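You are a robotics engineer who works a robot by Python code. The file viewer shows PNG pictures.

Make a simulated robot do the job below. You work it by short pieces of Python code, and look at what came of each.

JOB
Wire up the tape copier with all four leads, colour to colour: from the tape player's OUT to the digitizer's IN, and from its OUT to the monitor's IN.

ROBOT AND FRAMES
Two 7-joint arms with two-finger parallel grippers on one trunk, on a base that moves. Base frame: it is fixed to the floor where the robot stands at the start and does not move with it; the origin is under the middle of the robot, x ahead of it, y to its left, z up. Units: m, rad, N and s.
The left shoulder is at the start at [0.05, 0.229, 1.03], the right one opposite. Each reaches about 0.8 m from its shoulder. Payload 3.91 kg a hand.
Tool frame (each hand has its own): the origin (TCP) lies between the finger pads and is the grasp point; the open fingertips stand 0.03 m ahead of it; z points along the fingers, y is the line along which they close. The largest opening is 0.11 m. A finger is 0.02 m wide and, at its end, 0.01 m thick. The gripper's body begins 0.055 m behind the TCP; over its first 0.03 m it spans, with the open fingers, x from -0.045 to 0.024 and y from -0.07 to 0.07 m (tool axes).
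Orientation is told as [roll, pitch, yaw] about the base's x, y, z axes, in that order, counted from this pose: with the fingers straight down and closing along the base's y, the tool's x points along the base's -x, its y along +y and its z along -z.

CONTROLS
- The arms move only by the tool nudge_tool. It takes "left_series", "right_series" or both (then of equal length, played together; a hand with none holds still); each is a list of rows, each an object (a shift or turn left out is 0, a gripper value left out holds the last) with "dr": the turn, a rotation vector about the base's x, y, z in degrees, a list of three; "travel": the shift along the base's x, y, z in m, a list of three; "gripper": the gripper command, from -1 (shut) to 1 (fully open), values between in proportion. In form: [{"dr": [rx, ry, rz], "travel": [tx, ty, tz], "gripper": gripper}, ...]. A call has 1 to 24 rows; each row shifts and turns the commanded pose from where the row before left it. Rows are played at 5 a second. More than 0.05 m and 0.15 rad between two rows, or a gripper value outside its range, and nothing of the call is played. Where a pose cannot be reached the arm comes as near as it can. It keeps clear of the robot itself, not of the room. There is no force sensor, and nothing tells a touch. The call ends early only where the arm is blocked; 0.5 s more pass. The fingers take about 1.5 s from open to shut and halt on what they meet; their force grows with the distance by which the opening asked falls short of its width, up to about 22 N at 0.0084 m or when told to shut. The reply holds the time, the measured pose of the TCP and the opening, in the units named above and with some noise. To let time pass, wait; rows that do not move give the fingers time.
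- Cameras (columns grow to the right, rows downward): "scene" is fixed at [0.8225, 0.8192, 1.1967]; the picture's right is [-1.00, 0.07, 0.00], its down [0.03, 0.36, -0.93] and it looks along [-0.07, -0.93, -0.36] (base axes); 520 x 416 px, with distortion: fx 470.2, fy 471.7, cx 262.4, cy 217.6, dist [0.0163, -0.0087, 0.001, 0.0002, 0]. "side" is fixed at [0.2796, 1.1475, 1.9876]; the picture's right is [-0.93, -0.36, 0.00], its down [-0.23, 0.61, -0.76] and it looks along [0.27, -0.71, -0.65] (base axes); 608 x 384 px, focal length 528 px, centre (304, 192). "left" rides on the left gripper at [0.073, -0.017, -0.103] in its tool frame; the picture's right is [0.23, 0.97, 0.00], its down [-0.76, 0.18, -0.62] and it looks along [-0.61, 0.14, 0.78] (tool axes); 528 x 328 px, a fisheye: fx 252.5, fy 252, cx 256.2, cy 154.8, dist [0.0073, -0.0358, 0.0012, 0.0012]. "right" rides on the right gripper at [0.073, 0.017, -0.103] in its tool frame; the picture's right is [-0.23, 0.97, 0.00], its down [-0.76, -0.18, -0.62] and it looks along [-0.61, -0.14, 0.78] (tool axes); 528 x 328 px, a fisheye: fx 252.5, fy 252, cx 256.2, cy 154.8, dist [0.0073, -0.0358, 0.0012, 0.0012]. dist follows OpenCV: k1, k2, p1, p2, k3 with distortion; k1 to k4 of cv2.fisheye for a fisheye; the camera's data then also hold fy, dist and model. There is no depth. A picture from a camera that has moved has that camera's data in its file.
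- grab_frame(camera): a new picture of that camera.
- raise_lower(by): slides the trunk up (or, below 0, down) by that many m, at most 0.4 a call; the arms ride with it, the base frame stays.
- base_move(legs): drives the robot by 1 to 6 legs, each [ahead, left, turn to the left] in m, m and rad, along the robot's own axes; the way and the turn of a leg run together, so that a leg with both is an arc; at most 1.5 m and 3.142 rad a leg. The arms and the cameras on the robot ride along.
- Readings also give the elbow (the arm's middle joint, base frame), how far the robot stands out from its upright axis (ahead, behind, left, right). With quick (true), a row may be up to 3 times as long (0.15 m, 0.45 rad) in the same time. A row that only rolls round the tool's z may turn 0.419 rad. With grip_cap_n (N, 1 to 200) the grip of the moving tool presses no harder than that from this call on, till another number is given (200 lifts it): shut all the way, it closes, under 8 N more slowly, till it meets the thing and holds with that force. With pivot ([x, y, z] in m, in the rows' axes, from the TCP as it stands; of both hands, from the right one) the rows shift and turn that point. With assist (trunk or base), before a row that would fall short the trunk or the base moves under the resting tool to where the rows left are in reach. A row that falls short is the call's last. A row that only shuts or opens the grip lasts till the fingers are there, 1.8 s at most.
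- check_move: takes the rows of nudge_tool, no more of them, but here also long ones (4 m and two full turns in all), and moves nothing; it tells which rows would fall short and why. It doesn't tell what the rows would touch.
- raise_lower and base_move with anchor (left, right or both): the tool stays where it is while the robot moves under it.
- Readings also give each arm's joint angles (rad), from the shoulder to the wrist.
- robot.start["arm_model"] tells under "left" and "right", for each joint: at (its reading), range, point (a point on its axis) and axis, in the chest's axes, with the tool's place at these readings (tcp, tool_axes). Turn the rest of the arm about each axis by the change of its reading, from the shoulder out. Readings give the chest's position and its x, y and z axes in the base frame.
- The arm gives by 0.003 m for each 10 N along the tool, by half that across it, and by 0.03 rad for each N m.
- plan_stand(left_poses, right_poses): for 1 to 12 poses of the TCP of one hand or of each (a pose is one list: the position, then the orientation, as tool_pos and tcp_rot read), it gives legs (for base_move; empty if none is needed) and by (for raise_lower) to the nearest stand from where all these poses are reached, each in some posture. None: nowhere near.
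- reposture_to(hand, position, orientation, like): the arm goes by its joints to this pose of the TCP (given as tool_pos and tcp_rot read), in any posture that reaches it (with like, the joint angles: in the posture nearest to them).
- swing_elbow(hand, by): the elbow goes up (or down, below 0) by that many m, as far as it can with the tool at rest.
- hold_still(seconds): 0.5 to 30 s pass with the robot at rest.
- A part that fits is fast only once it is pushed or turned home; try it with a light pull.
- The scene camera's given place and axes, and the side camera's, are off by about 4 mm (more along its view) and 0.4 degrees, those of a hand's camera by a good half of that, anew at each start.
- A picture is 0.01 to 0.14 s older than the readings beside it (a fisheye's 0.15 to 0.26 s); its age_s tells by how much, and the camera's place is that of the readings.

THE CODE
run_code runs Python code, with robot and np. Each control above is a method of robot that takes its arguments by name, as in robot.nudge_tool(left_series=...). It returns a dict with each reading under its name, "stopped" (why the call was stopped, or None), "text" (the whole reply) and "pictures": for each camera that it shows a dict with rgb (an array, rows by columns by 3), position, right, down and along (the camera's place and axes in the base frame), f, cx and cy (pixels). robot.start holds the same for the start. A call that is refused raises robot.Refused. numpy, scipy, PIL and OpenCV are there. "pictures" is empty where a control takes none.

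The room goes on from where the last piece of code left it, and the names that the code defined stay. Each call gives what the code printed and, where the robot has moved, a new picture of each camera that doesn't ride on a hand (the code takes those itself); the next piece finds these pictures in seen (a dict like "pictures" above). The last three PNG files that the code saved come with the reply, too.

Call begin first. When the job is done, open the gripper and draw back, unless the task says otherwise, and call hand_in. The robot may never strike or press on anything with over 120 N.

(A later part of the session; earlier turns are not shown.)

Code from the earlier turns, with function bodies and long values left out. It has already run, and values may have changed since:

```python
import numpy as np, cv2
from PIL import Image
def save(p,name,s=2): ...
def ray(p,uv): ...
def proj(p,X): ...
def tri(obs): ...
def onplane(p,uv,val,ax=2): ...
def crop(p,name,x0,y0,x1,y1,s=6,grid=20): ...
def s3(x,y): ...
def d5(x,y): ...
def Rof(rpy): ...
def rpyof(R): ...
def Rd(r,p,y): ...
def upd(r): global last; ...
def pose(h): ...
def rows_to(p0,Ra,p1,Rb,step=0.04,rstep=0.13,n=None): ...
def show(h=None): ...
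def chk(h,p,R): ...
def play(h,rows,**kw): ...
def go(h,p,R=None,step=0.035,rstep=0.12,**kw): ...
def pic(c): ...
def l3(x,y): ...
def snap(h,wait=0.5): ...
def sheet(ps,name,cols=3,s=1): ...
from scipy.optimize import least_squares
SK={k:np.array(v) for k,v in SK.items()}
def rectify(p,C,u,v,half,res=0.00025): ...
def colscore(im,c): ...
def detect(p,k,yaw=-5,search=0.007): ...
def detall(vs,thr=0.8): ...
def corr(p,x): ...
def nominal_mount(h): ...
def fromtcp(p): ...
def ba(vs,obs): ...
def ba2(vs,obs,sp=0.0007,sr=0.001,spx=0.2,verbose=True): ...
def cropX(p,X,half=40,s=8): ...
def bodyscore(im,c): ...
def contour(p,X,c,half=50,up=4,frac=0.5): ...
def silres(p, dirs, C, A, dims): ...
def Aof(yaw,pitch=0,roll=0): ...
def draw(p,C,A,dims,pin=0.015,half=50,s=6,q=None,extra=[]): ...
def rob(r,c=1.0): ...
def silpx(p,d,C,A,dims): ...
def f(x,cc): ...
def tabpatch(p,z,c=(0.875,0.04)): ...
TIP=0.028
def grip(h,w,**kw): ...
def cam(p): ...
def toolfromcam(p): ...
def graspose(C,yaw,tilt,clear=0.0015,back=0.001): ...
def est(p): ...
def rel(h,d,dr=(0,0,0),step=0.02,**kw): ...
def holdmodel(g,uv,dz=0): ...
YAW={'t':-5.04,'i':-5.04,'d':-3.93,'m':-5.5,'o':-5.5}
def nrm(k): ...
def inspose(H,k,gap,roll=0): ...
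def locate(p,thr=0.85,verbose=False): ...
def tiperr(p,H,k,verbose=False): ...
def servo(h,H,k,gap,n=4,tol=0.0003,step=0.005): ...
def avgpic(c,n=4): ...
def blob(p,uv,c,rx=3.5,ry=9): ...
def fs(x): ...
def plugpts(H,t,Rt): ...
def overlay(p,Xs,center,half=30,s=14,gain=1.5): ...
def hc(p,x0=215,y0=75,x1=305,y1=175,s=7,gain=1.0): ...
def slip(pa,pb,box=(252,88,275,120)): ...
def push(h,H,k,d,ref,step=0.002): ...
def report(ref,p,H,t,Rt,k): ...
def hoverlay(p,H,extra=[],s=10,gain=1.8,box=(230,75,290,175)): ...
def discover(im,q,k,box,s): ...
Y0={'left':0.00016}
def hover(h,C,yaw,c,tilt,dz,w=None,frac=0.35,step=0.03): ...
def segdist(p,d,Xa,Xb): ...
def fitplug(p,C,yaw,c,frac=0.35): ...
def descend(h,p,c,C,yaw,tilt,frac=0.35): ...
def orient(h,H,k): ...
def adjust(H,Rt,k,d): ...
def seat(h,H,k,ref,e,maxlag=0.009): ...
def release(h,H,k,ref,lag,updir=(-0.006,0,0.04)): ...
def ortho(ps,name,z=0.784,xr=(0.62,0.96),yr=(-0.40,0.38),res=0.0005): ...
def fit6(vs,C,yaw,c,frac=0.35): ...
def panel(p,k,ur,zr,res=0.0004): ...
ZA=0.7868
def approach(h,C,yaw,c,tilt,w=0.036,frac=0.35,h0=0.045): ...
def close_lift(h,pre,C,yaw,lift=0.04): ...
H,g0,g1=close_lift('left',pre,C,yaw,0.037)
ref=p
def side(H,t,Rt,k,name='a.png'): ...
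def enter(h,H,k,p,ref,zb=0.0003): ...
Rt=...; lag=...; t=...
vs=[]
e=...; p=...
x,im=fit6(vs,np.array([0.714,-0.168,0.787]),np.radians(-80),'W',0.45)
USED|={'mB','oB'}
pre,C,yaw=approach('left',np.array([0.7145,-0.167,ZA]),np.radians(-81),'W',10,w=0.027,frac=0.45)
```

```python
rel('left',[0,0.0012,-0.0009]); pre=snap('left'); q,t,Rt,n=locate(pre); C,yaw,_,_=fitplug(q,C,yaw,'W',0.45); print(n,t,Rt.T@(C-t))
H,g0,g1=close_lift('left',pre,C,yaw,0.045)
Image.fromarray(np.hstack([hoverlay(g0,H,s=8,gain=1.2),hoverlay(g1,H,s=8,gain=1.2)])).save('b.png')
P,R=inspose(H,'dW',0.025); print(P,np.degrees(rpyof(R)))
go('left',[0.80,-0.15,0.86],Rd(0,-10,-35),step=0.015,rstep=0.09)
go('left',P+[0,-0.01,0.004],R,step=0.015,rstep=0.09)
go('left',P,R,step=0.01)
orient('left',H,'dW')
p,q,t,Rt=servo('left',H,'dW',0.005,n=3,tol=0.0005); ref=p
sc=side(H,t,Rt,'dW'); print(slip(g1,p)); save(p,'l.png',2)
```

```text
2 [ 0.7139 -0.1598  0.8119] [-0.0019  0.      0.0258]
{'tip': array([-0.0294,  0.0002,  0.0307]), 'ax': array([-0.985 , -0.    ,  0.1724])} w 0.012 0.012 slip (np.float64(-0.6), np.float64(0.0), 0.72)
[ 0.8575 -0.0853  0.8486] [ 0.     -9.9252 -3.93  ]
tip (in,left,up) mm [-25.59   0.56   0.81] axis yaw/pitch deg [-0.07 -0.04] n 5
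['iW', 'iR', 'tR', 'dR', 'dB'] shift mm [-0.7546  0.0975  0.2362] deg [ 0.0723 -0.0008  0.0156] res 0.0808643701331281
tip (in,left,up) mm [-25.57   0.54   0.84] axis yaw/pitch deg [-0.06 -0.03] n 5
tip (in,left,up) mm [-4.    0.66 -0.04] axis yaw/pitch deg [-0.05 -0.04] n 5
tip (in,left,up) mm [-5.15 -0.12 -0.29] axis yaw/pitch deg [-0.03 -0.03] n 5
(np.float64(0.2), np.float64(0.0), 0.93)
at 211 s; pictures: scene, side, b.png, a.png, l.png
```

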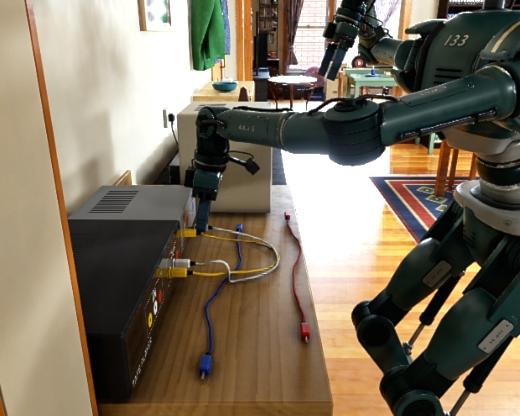

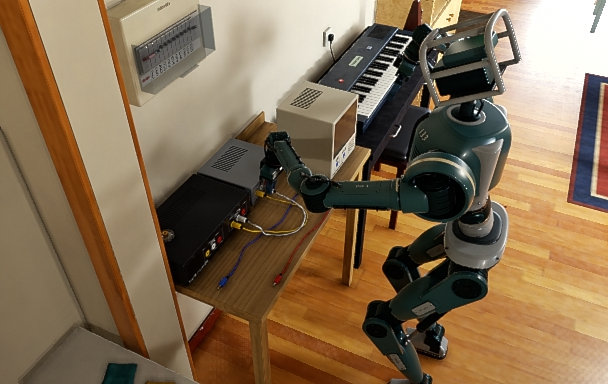

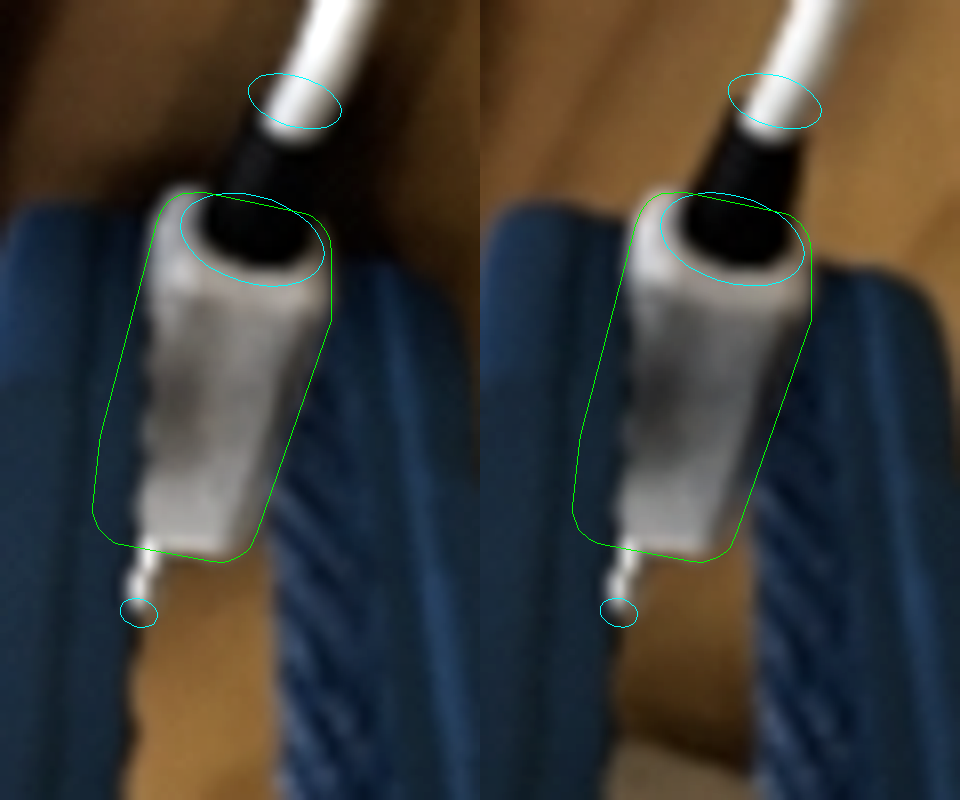

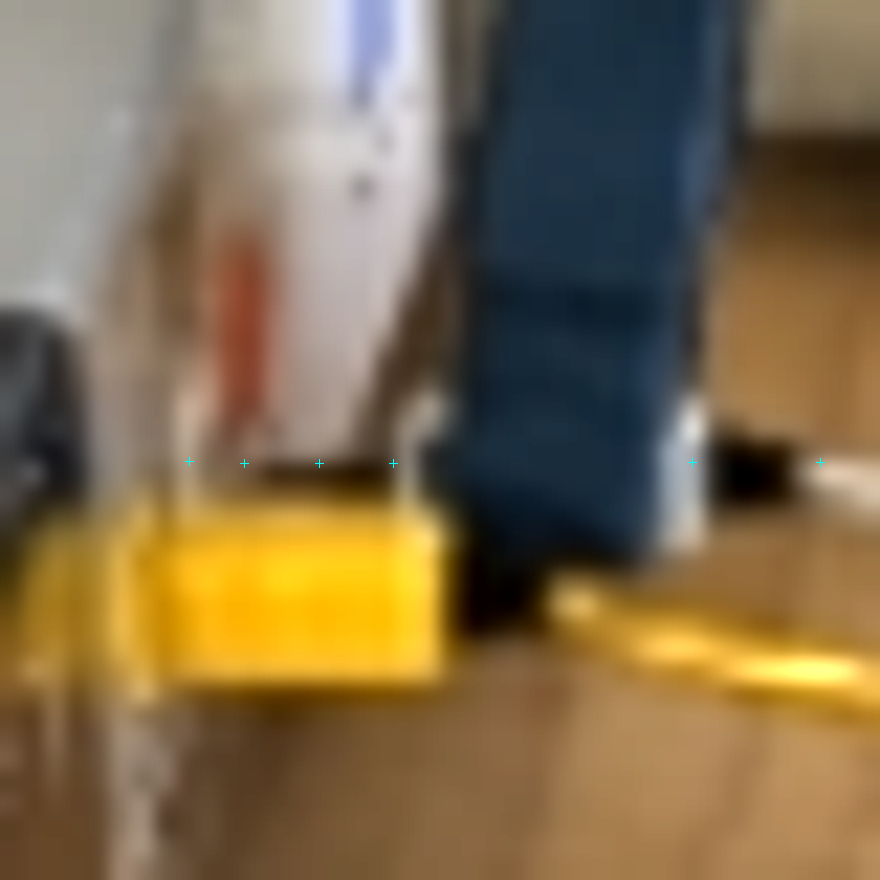

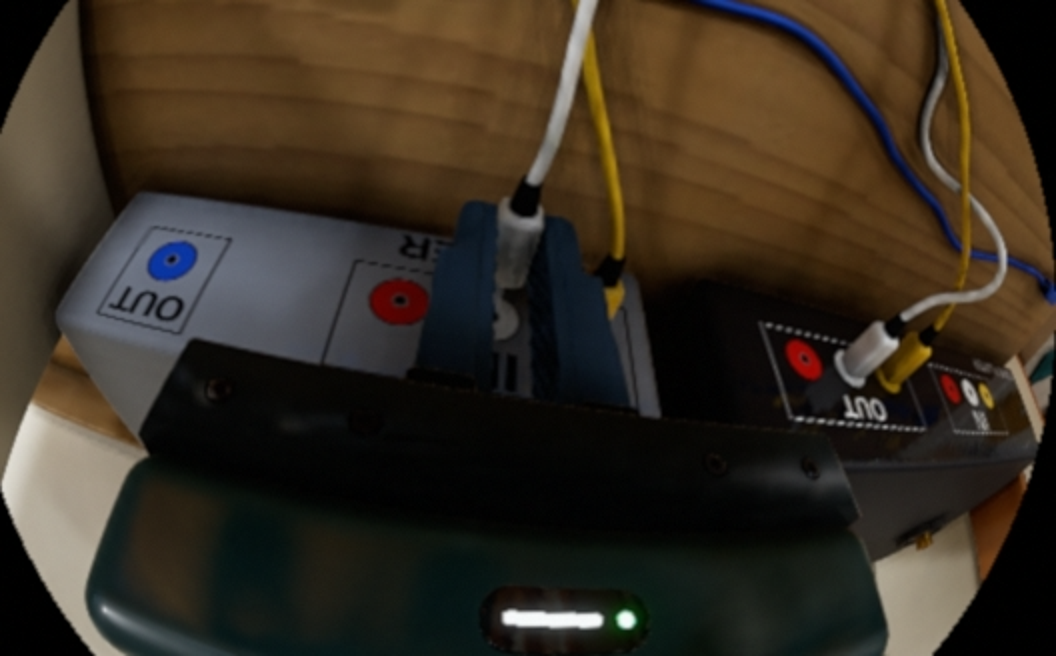

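```python
adjust(H,Rt,'dW',[0.0003,0,-0.0008])
p,e,t,Rt=enter('left',H,'dW',p,ref,0.0001)
lag=None
if e[0]>0.0033 and abs(slip(ref,p)[1])<0.5:
    p,e,t,Rt,lag=seat('left',H,'dW',ref,e)
locate(p,verbose=True)
report(ref,p,H,t,Rt,'dW')
```

```text
tip (in,left,up) mm [-4.85 -0.12 -1.09] axis yaw/pitch deg [-0.03 -0.03] n 5
tip (in,left,up) mm [-1.49 -1.24 -1.35] axis yaw/pitch deg [-0.06 -0.05] n 5
   slip px (np.float64(0.0), np.float64(0.0), 1.0) w 0.012
tip (in,left,up) mm [2.9  0.17 0.34] axis yaw/pitch deg [-0.11 -0.15] n 5
   slip px (np.float64(0.0), np.float64(0.0), 1.0) w 0.012
tip (in,left,up) mm [4.68 0.14 0.34] axis yaw/pitch deg [-0.1  -0.45] n 5
   slip px (np.float64(0.0), np.float64(0.0), 1.0) w 0.012
tip (in,left,up) mm [7.78 0.2  0.28] axis yaw/pitch deg [-0.1  -0.53] n 4
   slip px (np.float64(0.0), np.float64(0.0), 0.99) w 0.012
tip (in,left,up) mm [9.09 0.16 0.3 ] axis yaw/pitch deg [-0.06 -0.52] n 4
   slip px (np.float64(0.0), np.float64(0.0), 0.99) w 0.012
tip (in,left,up) mm [10.02  0.07  0.26] axis yaw/pitch deg [-0.05 -0.61] n 4
   slip px (np.float64(0.0), np.float64(0.0), 0.99) w 0.012
tip (in,left,up) mm [12.71  0.03  0.21] axis yaw/pitch deg [-0.07 -0.53] n 4
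   slip px (np.float64(0.0), np.float64(-0.2), 0.99) w 0.012
tip (in,left,up) mm [14.    0.04  0.22] axis yaw/pitch deg [-0.03 -0.62] n 4
   slip px (np.float64(0.0), np.float64(-0.2), 0.99) w 0.012
tip (in,left,up) mm [14.41  0.06  0.17] axis yaw/pitch deg [-0.02 -0.87] n 4
   slip px (np.float64(0.0), np.float64(-0.2), 0.99) w 0.012
tip (in,left,up) mm [14.67  0.01  0.14] axis yaw/pitch deg [-0.09 -1.21] n 4
   slip px (np.float64(0.0), np.float64(-0.2), 0.99) w 0.012
seated, lag 0.006008678813544518
['iW', 'tR', 'dR', 'dB'] shift mm [-0.7791 -0.2894 -0.5838] deg [0.0241 0.0098 0.0299] res 0.21411506212000034
at 222 s; pictures: scene, side, a.png
```

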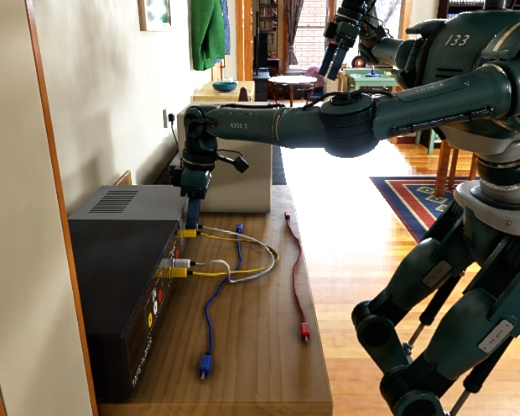

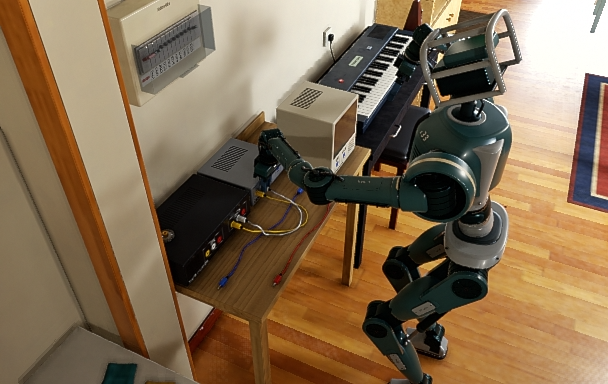

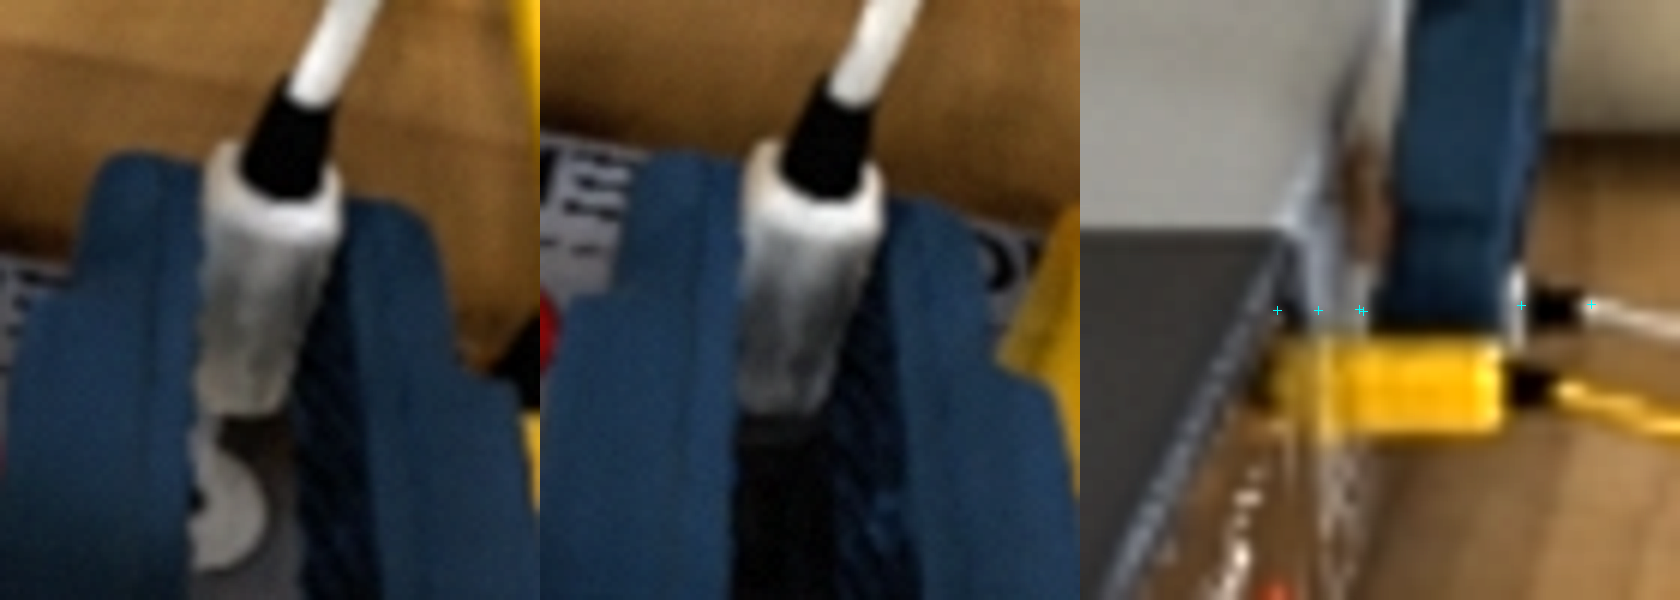

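```python
p=release('left',H,'dW',ref,lag+0.0008)
go('left',[0.83,-0.10,0.92],Rd(0,-15,-10)); grip('left',0.11)
V2=[]
for P,e in [([0.84,-0.15,0.88],(0,-20,-5)),([0.80,0.0,0.90],(0,-25,-5)),([0.72,-0.15,0.90],(0,-30,-20)),([0.64,-0.21,0.89],(0,-35,-15)),([0.63,-0.27,0.87],(0,-38,-3)),([0.63,-0.30,0.88],(0,-25,10))]:
    go('left',P,Rd(*e)); V2.append(snap('left'))
show()
sheet(V2,'l.png',3,1)
```

```text
tip (in,left,up) mm [14.67  0.01  0.24] axis yaw/pitch deg [ 0.01 -0.72] n 4
   slip px (np.float64(0.0), np.float64(-0.2), 0.99) w 0.012
tip (in,left,up) mm [16.75 -0.96  1.63] axis yaw/pitch deg [-0.02 -0.08] n 3
ERR left [-0.0031 -0.0011  0.0025] 0.0029103349284162125
ERR left [ 0.0061 -0.0011 -0.0025] 0.004904662634704015
ERR left [ 0.0001  0.0027 -0.0015] 0.005986198107568092
left [ 0.6288 -0.3011  0.8807] [ -0.2 -24.9  10.3] w 0.1098 q [ 1.16 -0.33 -1.54  1.49  0.75 -1.85  1.88] elb [ 0.6  -0.02  1.02]
right [ 0.5596 -0.4278  1.1177] [ -0.2 -19.9   0.1] w 0.1098 q [ 1.84  1.48 -1.04  2.48 -1.21  1.85 -2.1 ] elb [ 0.38 -0.67  1.16]
at 239 s; pictures: scene, side, a.png, l.png
```

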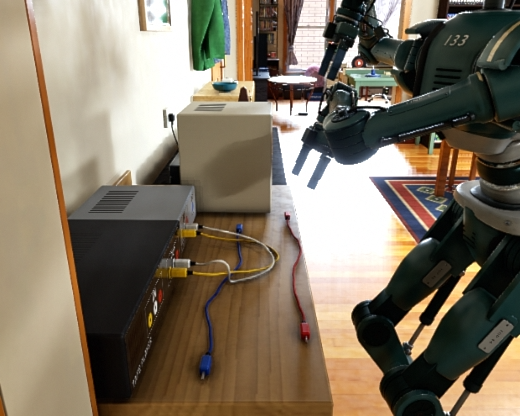

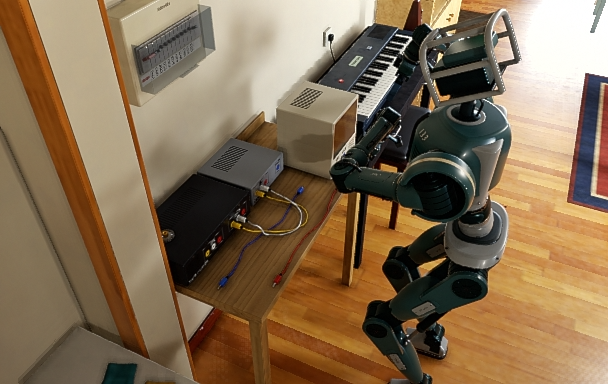

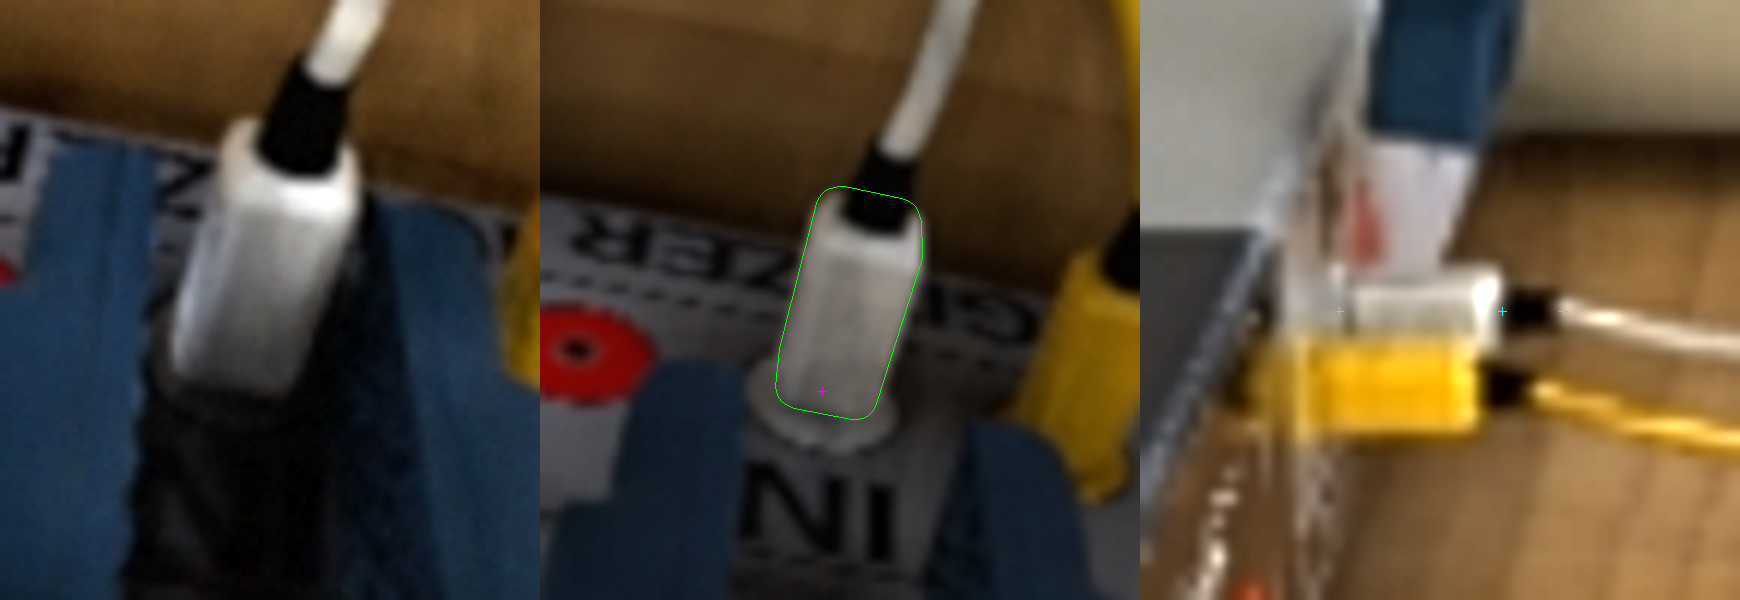

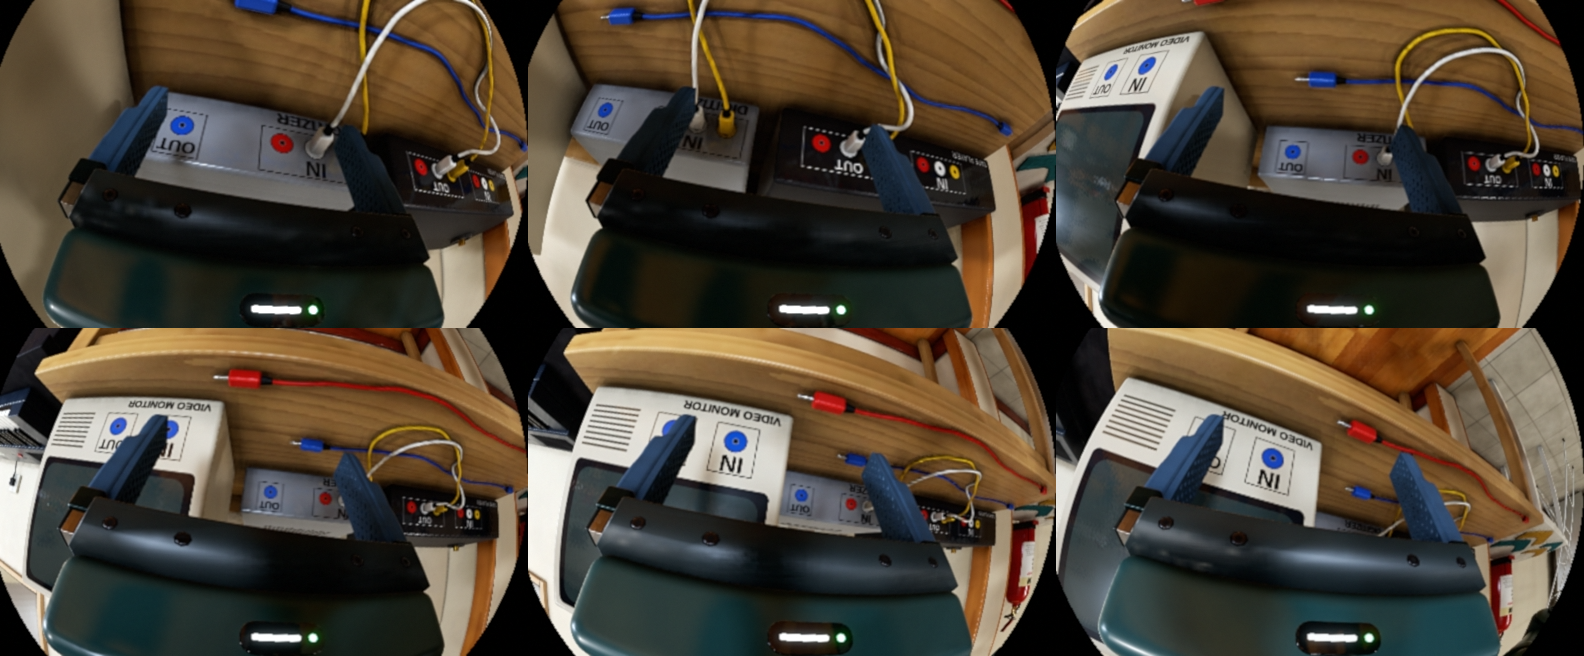

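```python
for P,e in [([0.635,-0.30,0.87],(0,-35,-18)),([0.645,-0.29,0.86],(0,-15,-25)),([0.60,-0.28,0.91],(0,-30,-22))]:
    go('left',P,Rd(*e)); V2.append(snap('left'))
sheet(V2[-3:],'l.png',3,1)
free=['iY','iW','iR','tR','dR','dB','mB','oB']
SK['mB']=np.array([0.7165,-0.3085,0.8235]);SK['oB']=np.array([0.711,-0.368,0.8235])
C2=[cam(p) for p in V2]; ob=[]
for n,c in enumerate(C2):
    o=[]
    for k in free:
        d=detect(c,k)
        if d and d[1]>0.86 and d[2]<1.8: ob.append((n,k,d[0])); o.append(k)
    print(n,o)
mv=['dR','dB','mB','oB']
def f(x):
    P={k:SK[k] for k in free}; P.update({k:x[3*i:3*i+3] for i,k in enumerate(mv)}); d=x[12:].reshape(-1,6)
    cs=[corr(c,d[i]) for i,c in enumerate(C2)]
    return np.concatenate([rob(np.ravel([proj(cs[n],P[k])-uv for n,k,uv in ob]),0.3)/0.08,(d[:,:3]/0.0007).ravel(),(d[:,3:]/0.0007).ravel(),
      [(np.linalg.norm(P['dR']-P['dB'])-np.linalg.norm(SK['dR']-SK['dB']))/0.0001,(P['dR'][2]-SK['dR'][2])/0.0001,(P['dB'][2]-SK['dB'][2])/0.0001,(P['mB'][2]-P['oB'][2])/0.0001]])
s=least_squares(f,np.concatenate([SK[k] for k in mv]+[np.zeros(6*len(C2))]),x_scale=0.001)
print('rms',np.sqrt(np.mean(s.fun[:2*len(ob)]**2))*0.08)
NEW={k:s.x[3*i:3*i+3] for i,k in enumerate(mv)}
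for k in mv: print(k,NEW[k],(NEW[k]-SK[k])*1000)
d=NEW['mB']-NEW['oB']; print(np.linalg.norm(d),-np.degrees(np.arctan2(d[0],d[1])))
```

```text
0 ['iW', 'tR', 'dR', 'dB']
1 ['iY', 'iW', 'iR', 'tR', 'dB']
2 ['iY', 'iW', 'iR', 'tR', 'dR', 'dB', 'mB', 'oB']
3 ['iW', 'tR', 'dR', 'dB', 'oB']
4 ['dR', 'dB', 'mB']
5 ['mB']
6 ['tR', 'dB', 'mB', 'oB']
7 ['tR', 'mB', 'oB']
8 ['iW', 'tR', 'dB', 'mB', 'oB']
rms 0.0357212178482156
dR [ 0.9149 -0.1211  0.8235] [ 0.4454 -0.0639  0.0582]
dB [ 0.9086 -0.2118  0.8234] [ 0.421  -0.2676 -0.0453]
mB [ 0.7174 -0.3086  0.8237] [ 0.9247 -0.1363  0.2196]
oB [ 0.7116 -0.3682  0.8237] [ 0.6199 -0.2154  0.1776]
0.05986127399722959 -5.56477832403853
at 244 s; pictures: scene, side, l.png
```

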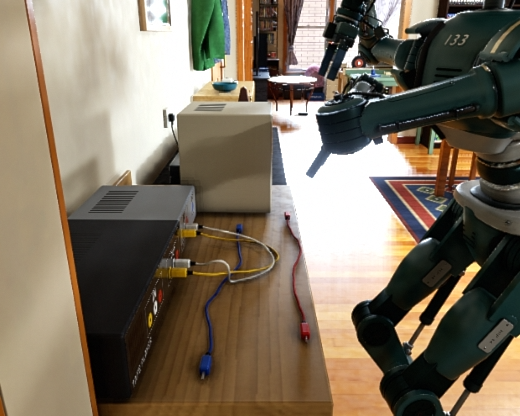

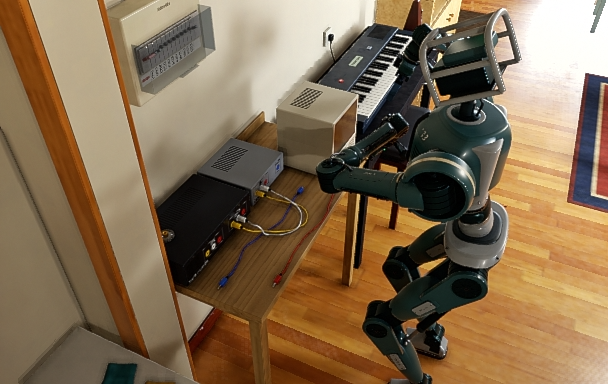

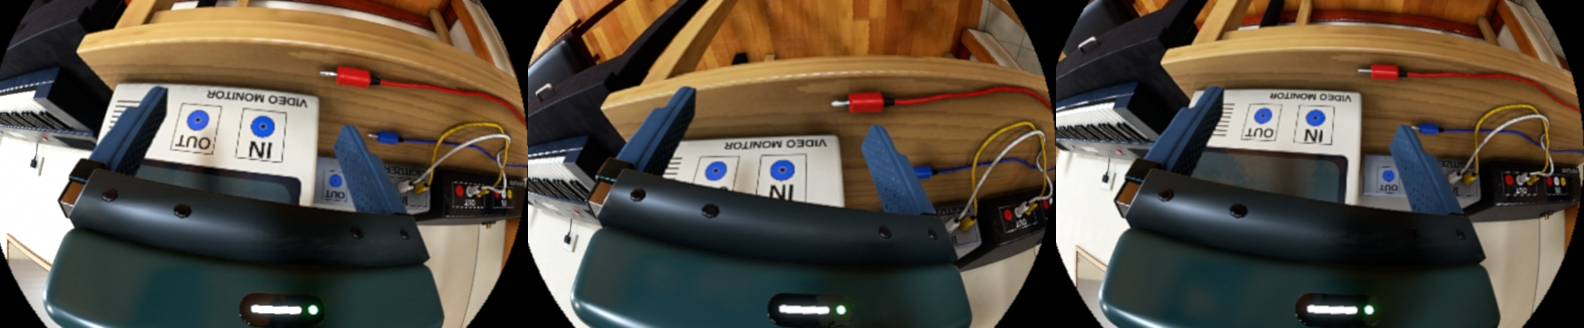

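```python
for k in ('dY','dW'): SK[k]=SK[k]+[0.00045,0,0]
SK.update(NEW); YAW['m']=YAW['o']=-5.56; USED-={'mB','oB'}
go('left',[0.64,-0.19,0.92],Rd(0,-25,-30)); grip('left',0.036)
P,R=graspose(np.array([0.6855,-0.237,ZA]),np.radians(-92),25); chk('left',P,R)
go('left',[0.68,-0.19,0.89],Rd(0,-25,-85))
p=snap('left'); q,t,Rt,n=locate(p,verbose=True); C,yaw,cq,e=fitplug(q,np.array([0.6855,-0.237,ZA]),np.radians(-92),'R'); print(C,np.degrees(yaw),e)
save(p,'l.png',2); show('left')
```

```text
ERR left [0.0004 0.0028 0.0018] 0.0033197716856636955
every row is in reach
ERR left [-0.001  -0.0017 -0.0024] 0.0030060253369980088
['dR', 'dB'] shift mm [ 0.1924  0.6782 -0.293 ] deg [-0.022   0.0049  0.0252] res 0.08891341711460864
[ 0.6855 -0.2342  0.7868] -94.23301027764614 0.13462675742858066
left [ 0.679  -0.1918  0.8878] [  0.1 -24.9 -84.9] w 0.0357 q [ 1.34  0.34 -1.56  1.82  1.34 -1.13  0.  ] elb [0.62 0.18 1.07]
at 249 s; pictures: scene, side, l.png
```

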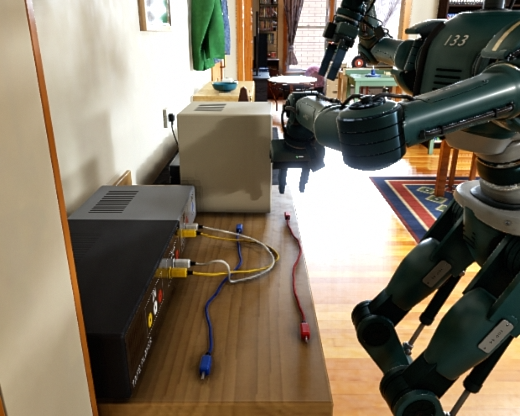

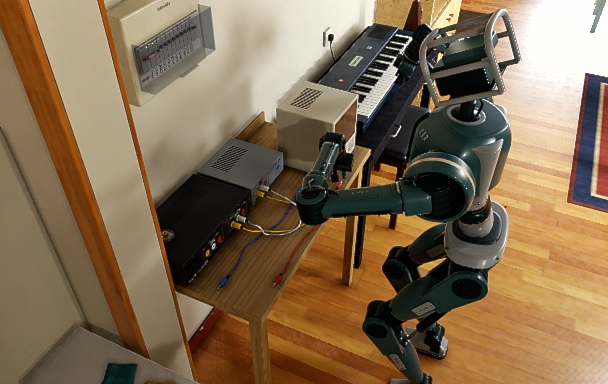

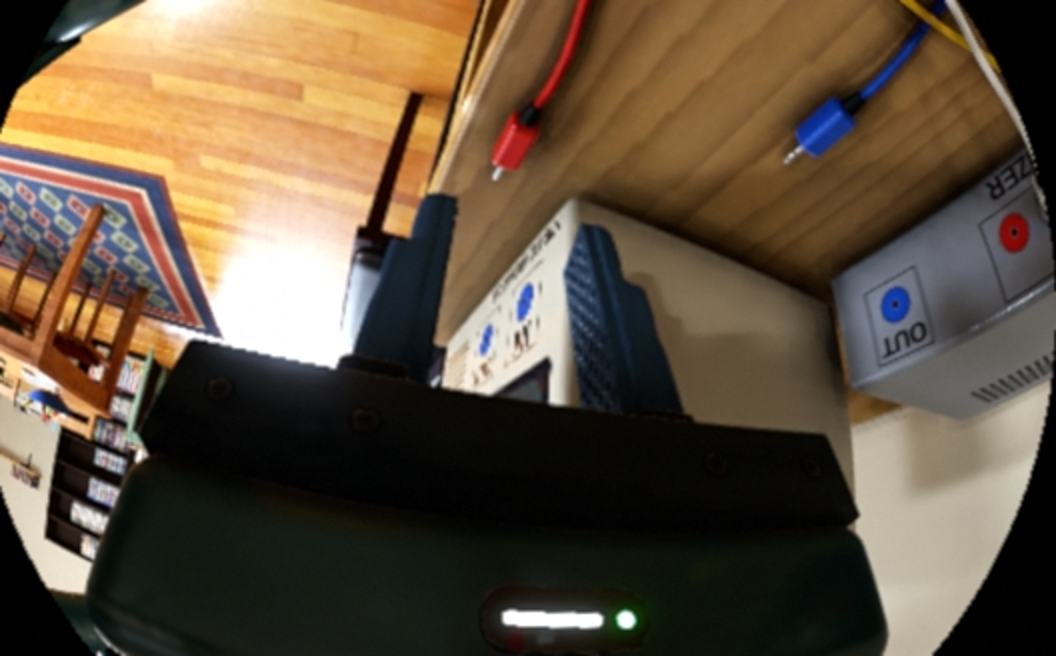

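```python
GP={'clear':0.001,'back':-0.0005}
_gp=graspose
def graspose(C,yaw,tilt): return _gp(C,yaw,tilt,**GP)
pre,C,yaw=approach('left',C,np.radians(-93.5),'R',25,w=0.032,h0=0.04)
```

```text
ERR left [ 0.0028  0.001  -0.0014] 0.004978947943253254
n 1 plug [ 0.6847 -0.2338  0.7868] -94.2 tool [ 0.6885 -0.22    0.8492] reading z 0.8503 0.8492 in tool [ 0.0135 -0.003   0.0625]
n 1 plug [ 0.6848 -0.2338  0.7868] -94.1 tool [ 0.6842 -0.2229  0.8291] reading z 0.8298 0.8302 in tool [0.0083 0.0014 0.0428]
n 1 plug [ 0.6859 -0.2336  0.7868] -94.3 tool [ 0.6876 -0.2236  0.8101] reading z 0.8111 0.8109 in tool [ 0.0007 -0.001   0.0254]
at 254 s; pictures: scene, side, b.png, l.png
```

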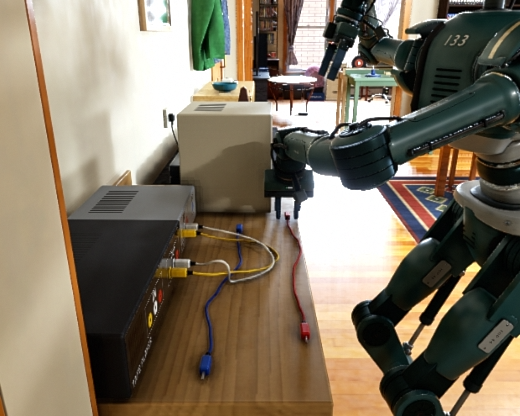

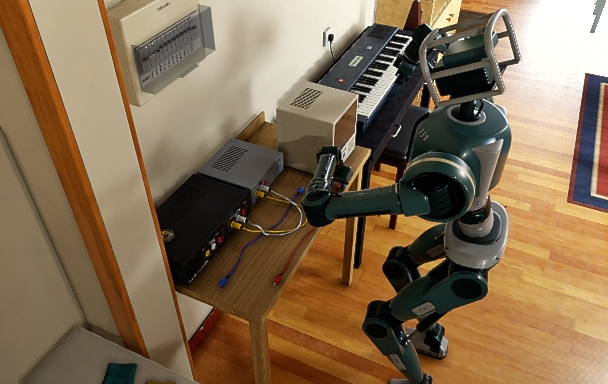

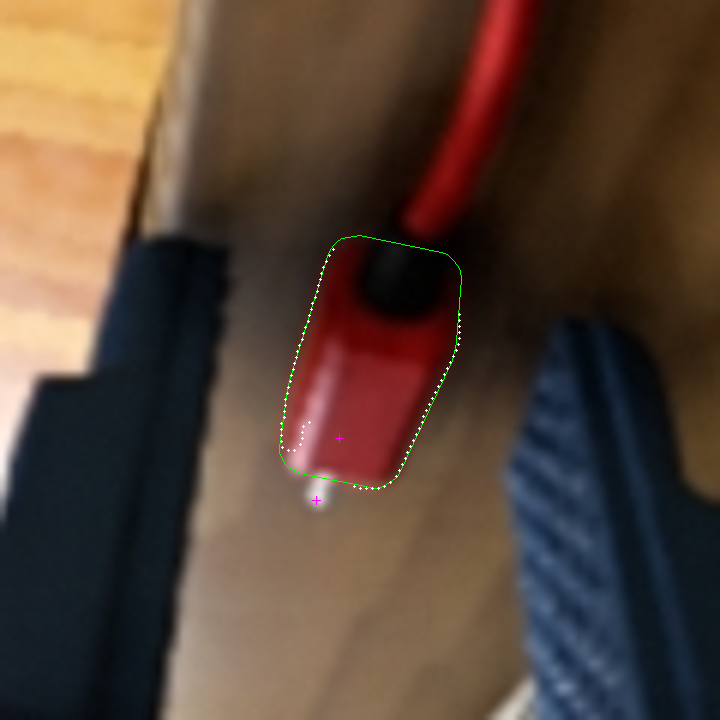

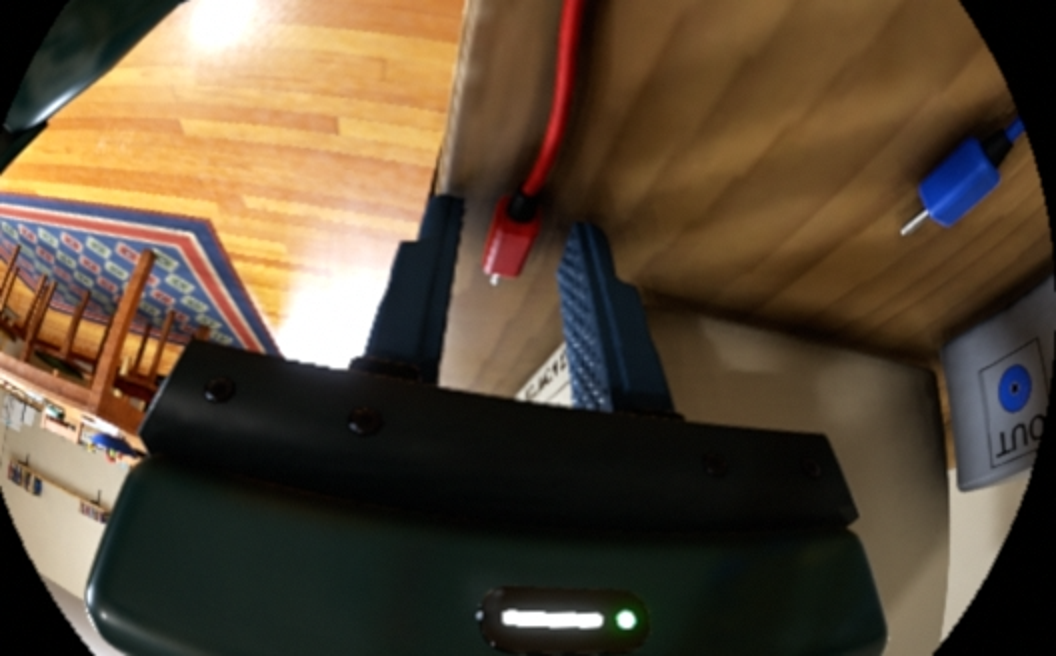

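```python
def close_lift(h,pre,C,yaw,lift=(0,0,0.04)):
    q,t,Rt,n=locate(pre)
    zoff=0 if n>=1 else est(pre)[2]-t[2]
    X=onplane(q,proj(q,C+TIP*Aof(yaw)[:,0]),ZA-zoff-0.0007)
    ax=np.cross(Rt[:,1],[0,0,1.]); ax/=np.linalg.norm(ax)
    if ax@Rt[:,0]>0: ax=-ax
    tip=Rt.T@(X-t); tip[1]=Y0[h]; H={'tip':tip,'ax':Rt.T@ax}
    grip(h,0.0); g0=snap(h)
    rel(h,[0,0,0.01],step=0.005); rel(h,np.array(lift)-[0,0,0.01],step=0.012); g1=snap(h)
    print(H,'w',g0['w'],g1['w'],'slip',slip(g0,g1))
    Image.fromarray(np.hstack([hoverlay(g0,H,s=8,gain=1.4),hoverlay(g1,H,s=8,gain=1.4)])).save('b.png')
    return H,g0,g1
H,g0,g1=close_lift('left',pre,C,yaw,(0.015,0.03,0.08))
P,R=inspose(H,'dR',0.025); print(P,np.degrees(rpyof(R)))
go('left',[0.77,-0.17,0.91],Rd(0,-25,-50),step=0.015,rstep=0.09)
go('left',P+[0,-0.015,0.03],R,step=0.015,rstep=0.09)
go('left',P,R,step=0.01)
orient('left',H,'dR')
p,q,t,Rt=servo('left',H,'dR',0.005,n=3,tol=0.0005); ref=p
sc=side(H,t,Rt,'dR'); print(slip(g1,p)); save(p,'l.png',2)
```

```text
{'tip': array([-0.0255,  0.0002,  0.0384]), 'ax': array([-0.9061,  0.    ,  0.4231])} w 0.012 0.012 slip (np.float64(-8.0), np.float64(0.8), 0.48)
[ 0.8507 -0.1169  0.8476] [ -0.     -25.0317  -3.93  ]
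ERR left [-0.0019  0.0026  0.0011] 0.005005515193349876
tip (in,left,up) mm [-24.05  -1.12  -0.72] axis yaw/pitch deg [-0.03  0.15] n 4
['iW', 'iR', 'tR', 'dB'] shift mm [-1.8583 -0.0573 -0.2592] deg [ 0.0058  0.0121 -0.0157] res 0.05076278344929619
tip (in,left,up) mm [-24.18  -1.29  -0.67] axis yaw/pitch deg [-0.04  0.15] n 4
tip (in,left,up) mm [-5.11 -1.61 -1.3 ] axis yaw/pitch deg [0.01 0.11] n 4
tip (in,left,up) mm [-6.08  0.55 -0.42] axis yaw/pitch deg [0.01 0.1 ] n 4
tip (in,left,up) mm [-4.66 -0.27  1.02] axis yaw/pitch deg [-0.06  0.07] n 3
(np.float64(0.0), np.float64(-0.6), 0.73)
at 269 s; pictures: scene, side, b.png, a.png, l.png
```

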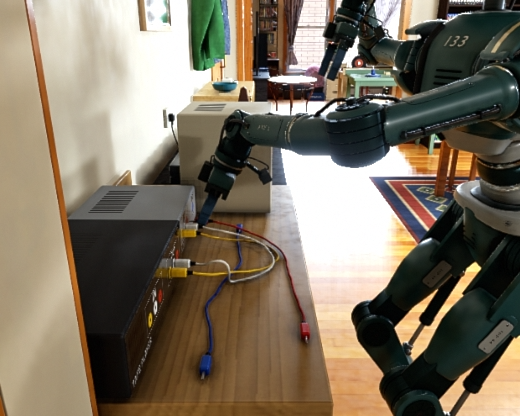

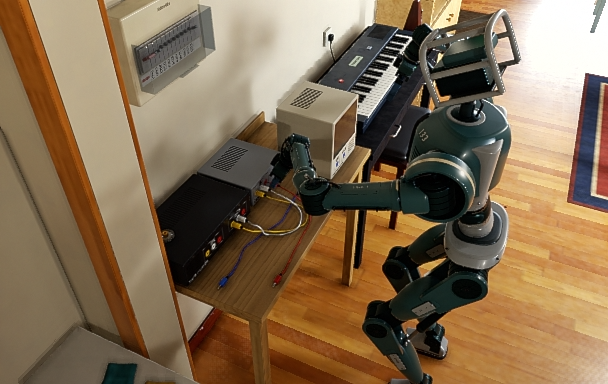

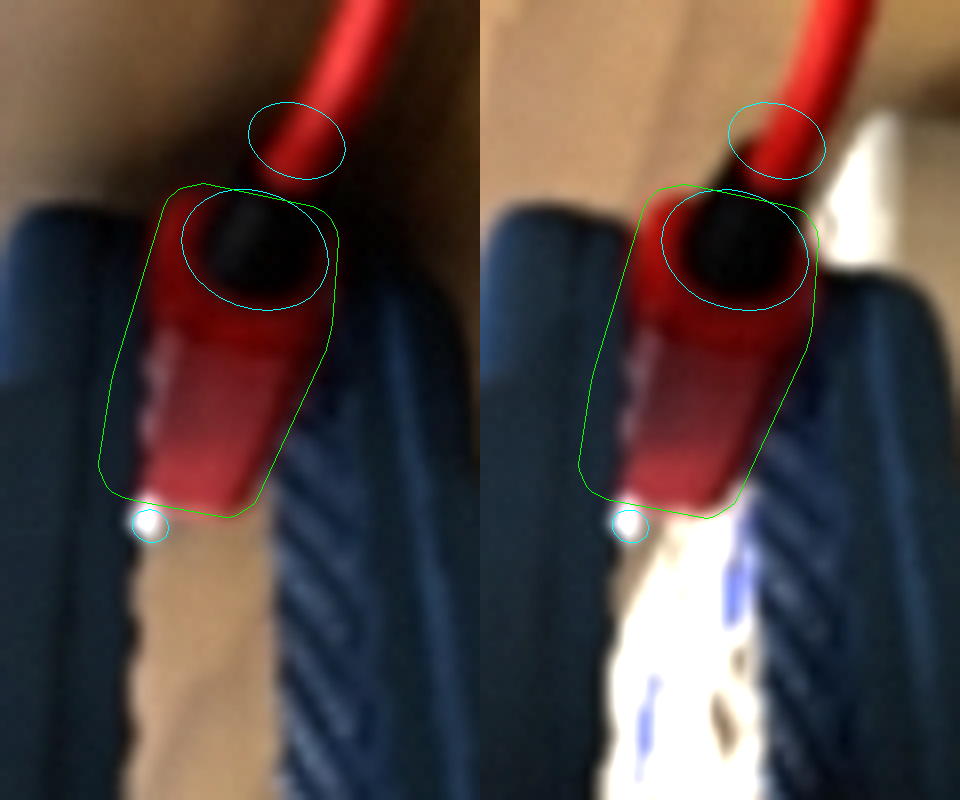

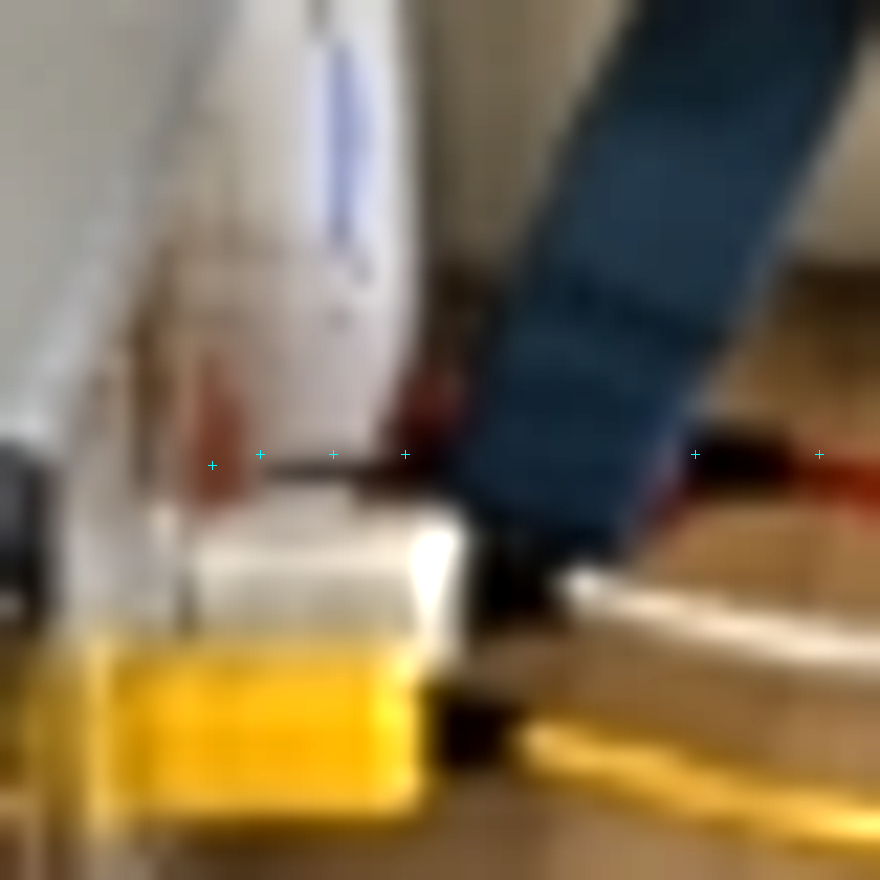

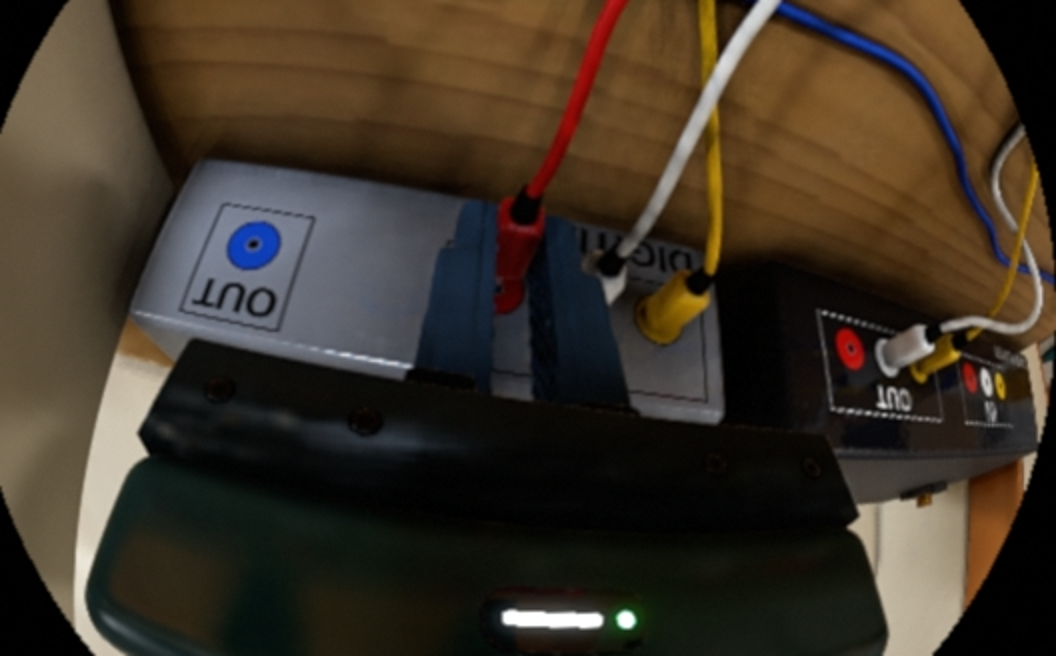

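```python
adjust(H,Rt,'dR',[0.0003,0,-0.0009])
def slip(pa,pb,box=(252,92,274,122)):
    x0,y0,x1,y1=box
    def g(p):
        a=p['rgb'].astype(np.float32).max(2); a=np.log(a+25); return cv2.resize(a[y0-4:y1+4,x0-4:x1+4],None,fx=5,fy=5,interpolation=cv2.INTER_CUBIC)
    a,b=g(pa),g(pb); m=cv2.matchTemplate(b,a[20:-20,20:-20],cv2.TM_CCOEFF_NORMED); j,i=np.unravel_index(m.argmax(),m.shape)
    return float(i-20)/5,float(j-20)/5,round(float(m.max()),2)
def seat(h,H,k,ref,e,maxlag=0.008):
    cmd=e[0]
    for i in range(14):
        d=0.003 if e[0]<0.009 else (0.002 if e[0]<0.0128 else 0.0013)
        e0=e[0]; p,e,t,Rt=push(h,H,k,[d,0,0],ref); cmd+=d
        s=slip(ref,p)
        if abs(s[1])>0.9: print('slipped'); break
        if e[0]>0.0128 and e[0]-e0<0.0003 and cmd-e[0]>0.0035: print('seated, lag',cmd-e[0]); break
        if e[0]>0.0133 and cmd-e[0]>0.005: print('seated by lag',cmd-e[0]); break
        if cmd-e[0]>maxlag: print('stalled, lag',cmd-e[0]); break
    return p,e,t,Rt,cmd-e[0]
p,e,t,Rt=enter('left',H,'dR',p,ref,0.0002)
lag=None
if e[0]>0.0033 and abs(slip(ref,p)[1])<0.5:
    p,e,t,Rt,lag=seat('left',H,'dR',ref,e)
locate(p,verbose=True)
report(ref,p,H,t,Rt,'dR')
```

```text
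tip (in,left,up) mm [-4.36 -0.27  0.12] axis yaw/pitch deg [-0.06  0.07] n 3
tip (in,left,up) mm [-1.04  0.77  0.95] axis yaw/pitch deg [-0.03  0.16] n 3
   slip px (0.0, 0.0, 0.99) w 0.012
tip (in,left,up) mm [ 2.12  0.22 -0.23] axis yaw/pitch deg [-0.11  0.2 ] n 3
   slip px (0.0, 0.0, 0.98) w 0.012
tip (in,left,up) mm [ 4.01  0.15 -0.23] axis yaw/pitch deg [-0.06 -0.04] n 3
   slip px (0.0, 0.0, 0.98) w 0.012
tip (in,left,up) mm [ 7.21  0.18 -0.28] axis yaw/pitch deg [-0.04  0.14] n 3
   slip px (0.0, 0.0, 0.98) w 0.012
tip (in,left,up) mm [ 8.55  0.09 -0.26] axis yaw/pitch deg [ 0.01 -0.35] n 3
   slip px (0.0, 0.0, 0.98) w 0.012
tip (in,left,up) mm [11.56  0.13 -0.28] axis yaw/pitch deg [-0.05 -0.41] n 3
   slip px (0.0, 0.0, 0.97) w 0.012
tip (in,left,up) mm [13.05  0.12 -0.27] axis yaw/pitch deg [-0.14 -0.48] n 3
   slip px (0.0, 0.0, 0.97) w 0.012
tip (in,left,up) mm [13.33  0.17 -0.3 ] axis yaw/pitch deg [-0.13 -0.52] n 3
   slip px (0.0, 0.0, 0.96) w 0.012
tip (in,left,up) mm [13.28  0.19 -0.25] axis yaw/pitch deg [-0.14 -0.58] n 2
   slip px (0.0, 0.0, 0.97) w 0.012
seated, lag 0.004326973138901085
['tR', 'dB'] shift mm [-1.3307  1.7008 -0.0142] deg [-0.0465  0.0091  0.0665] res 0.06318695704365124
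at 279 s; pictures: scene, side, a.png
```

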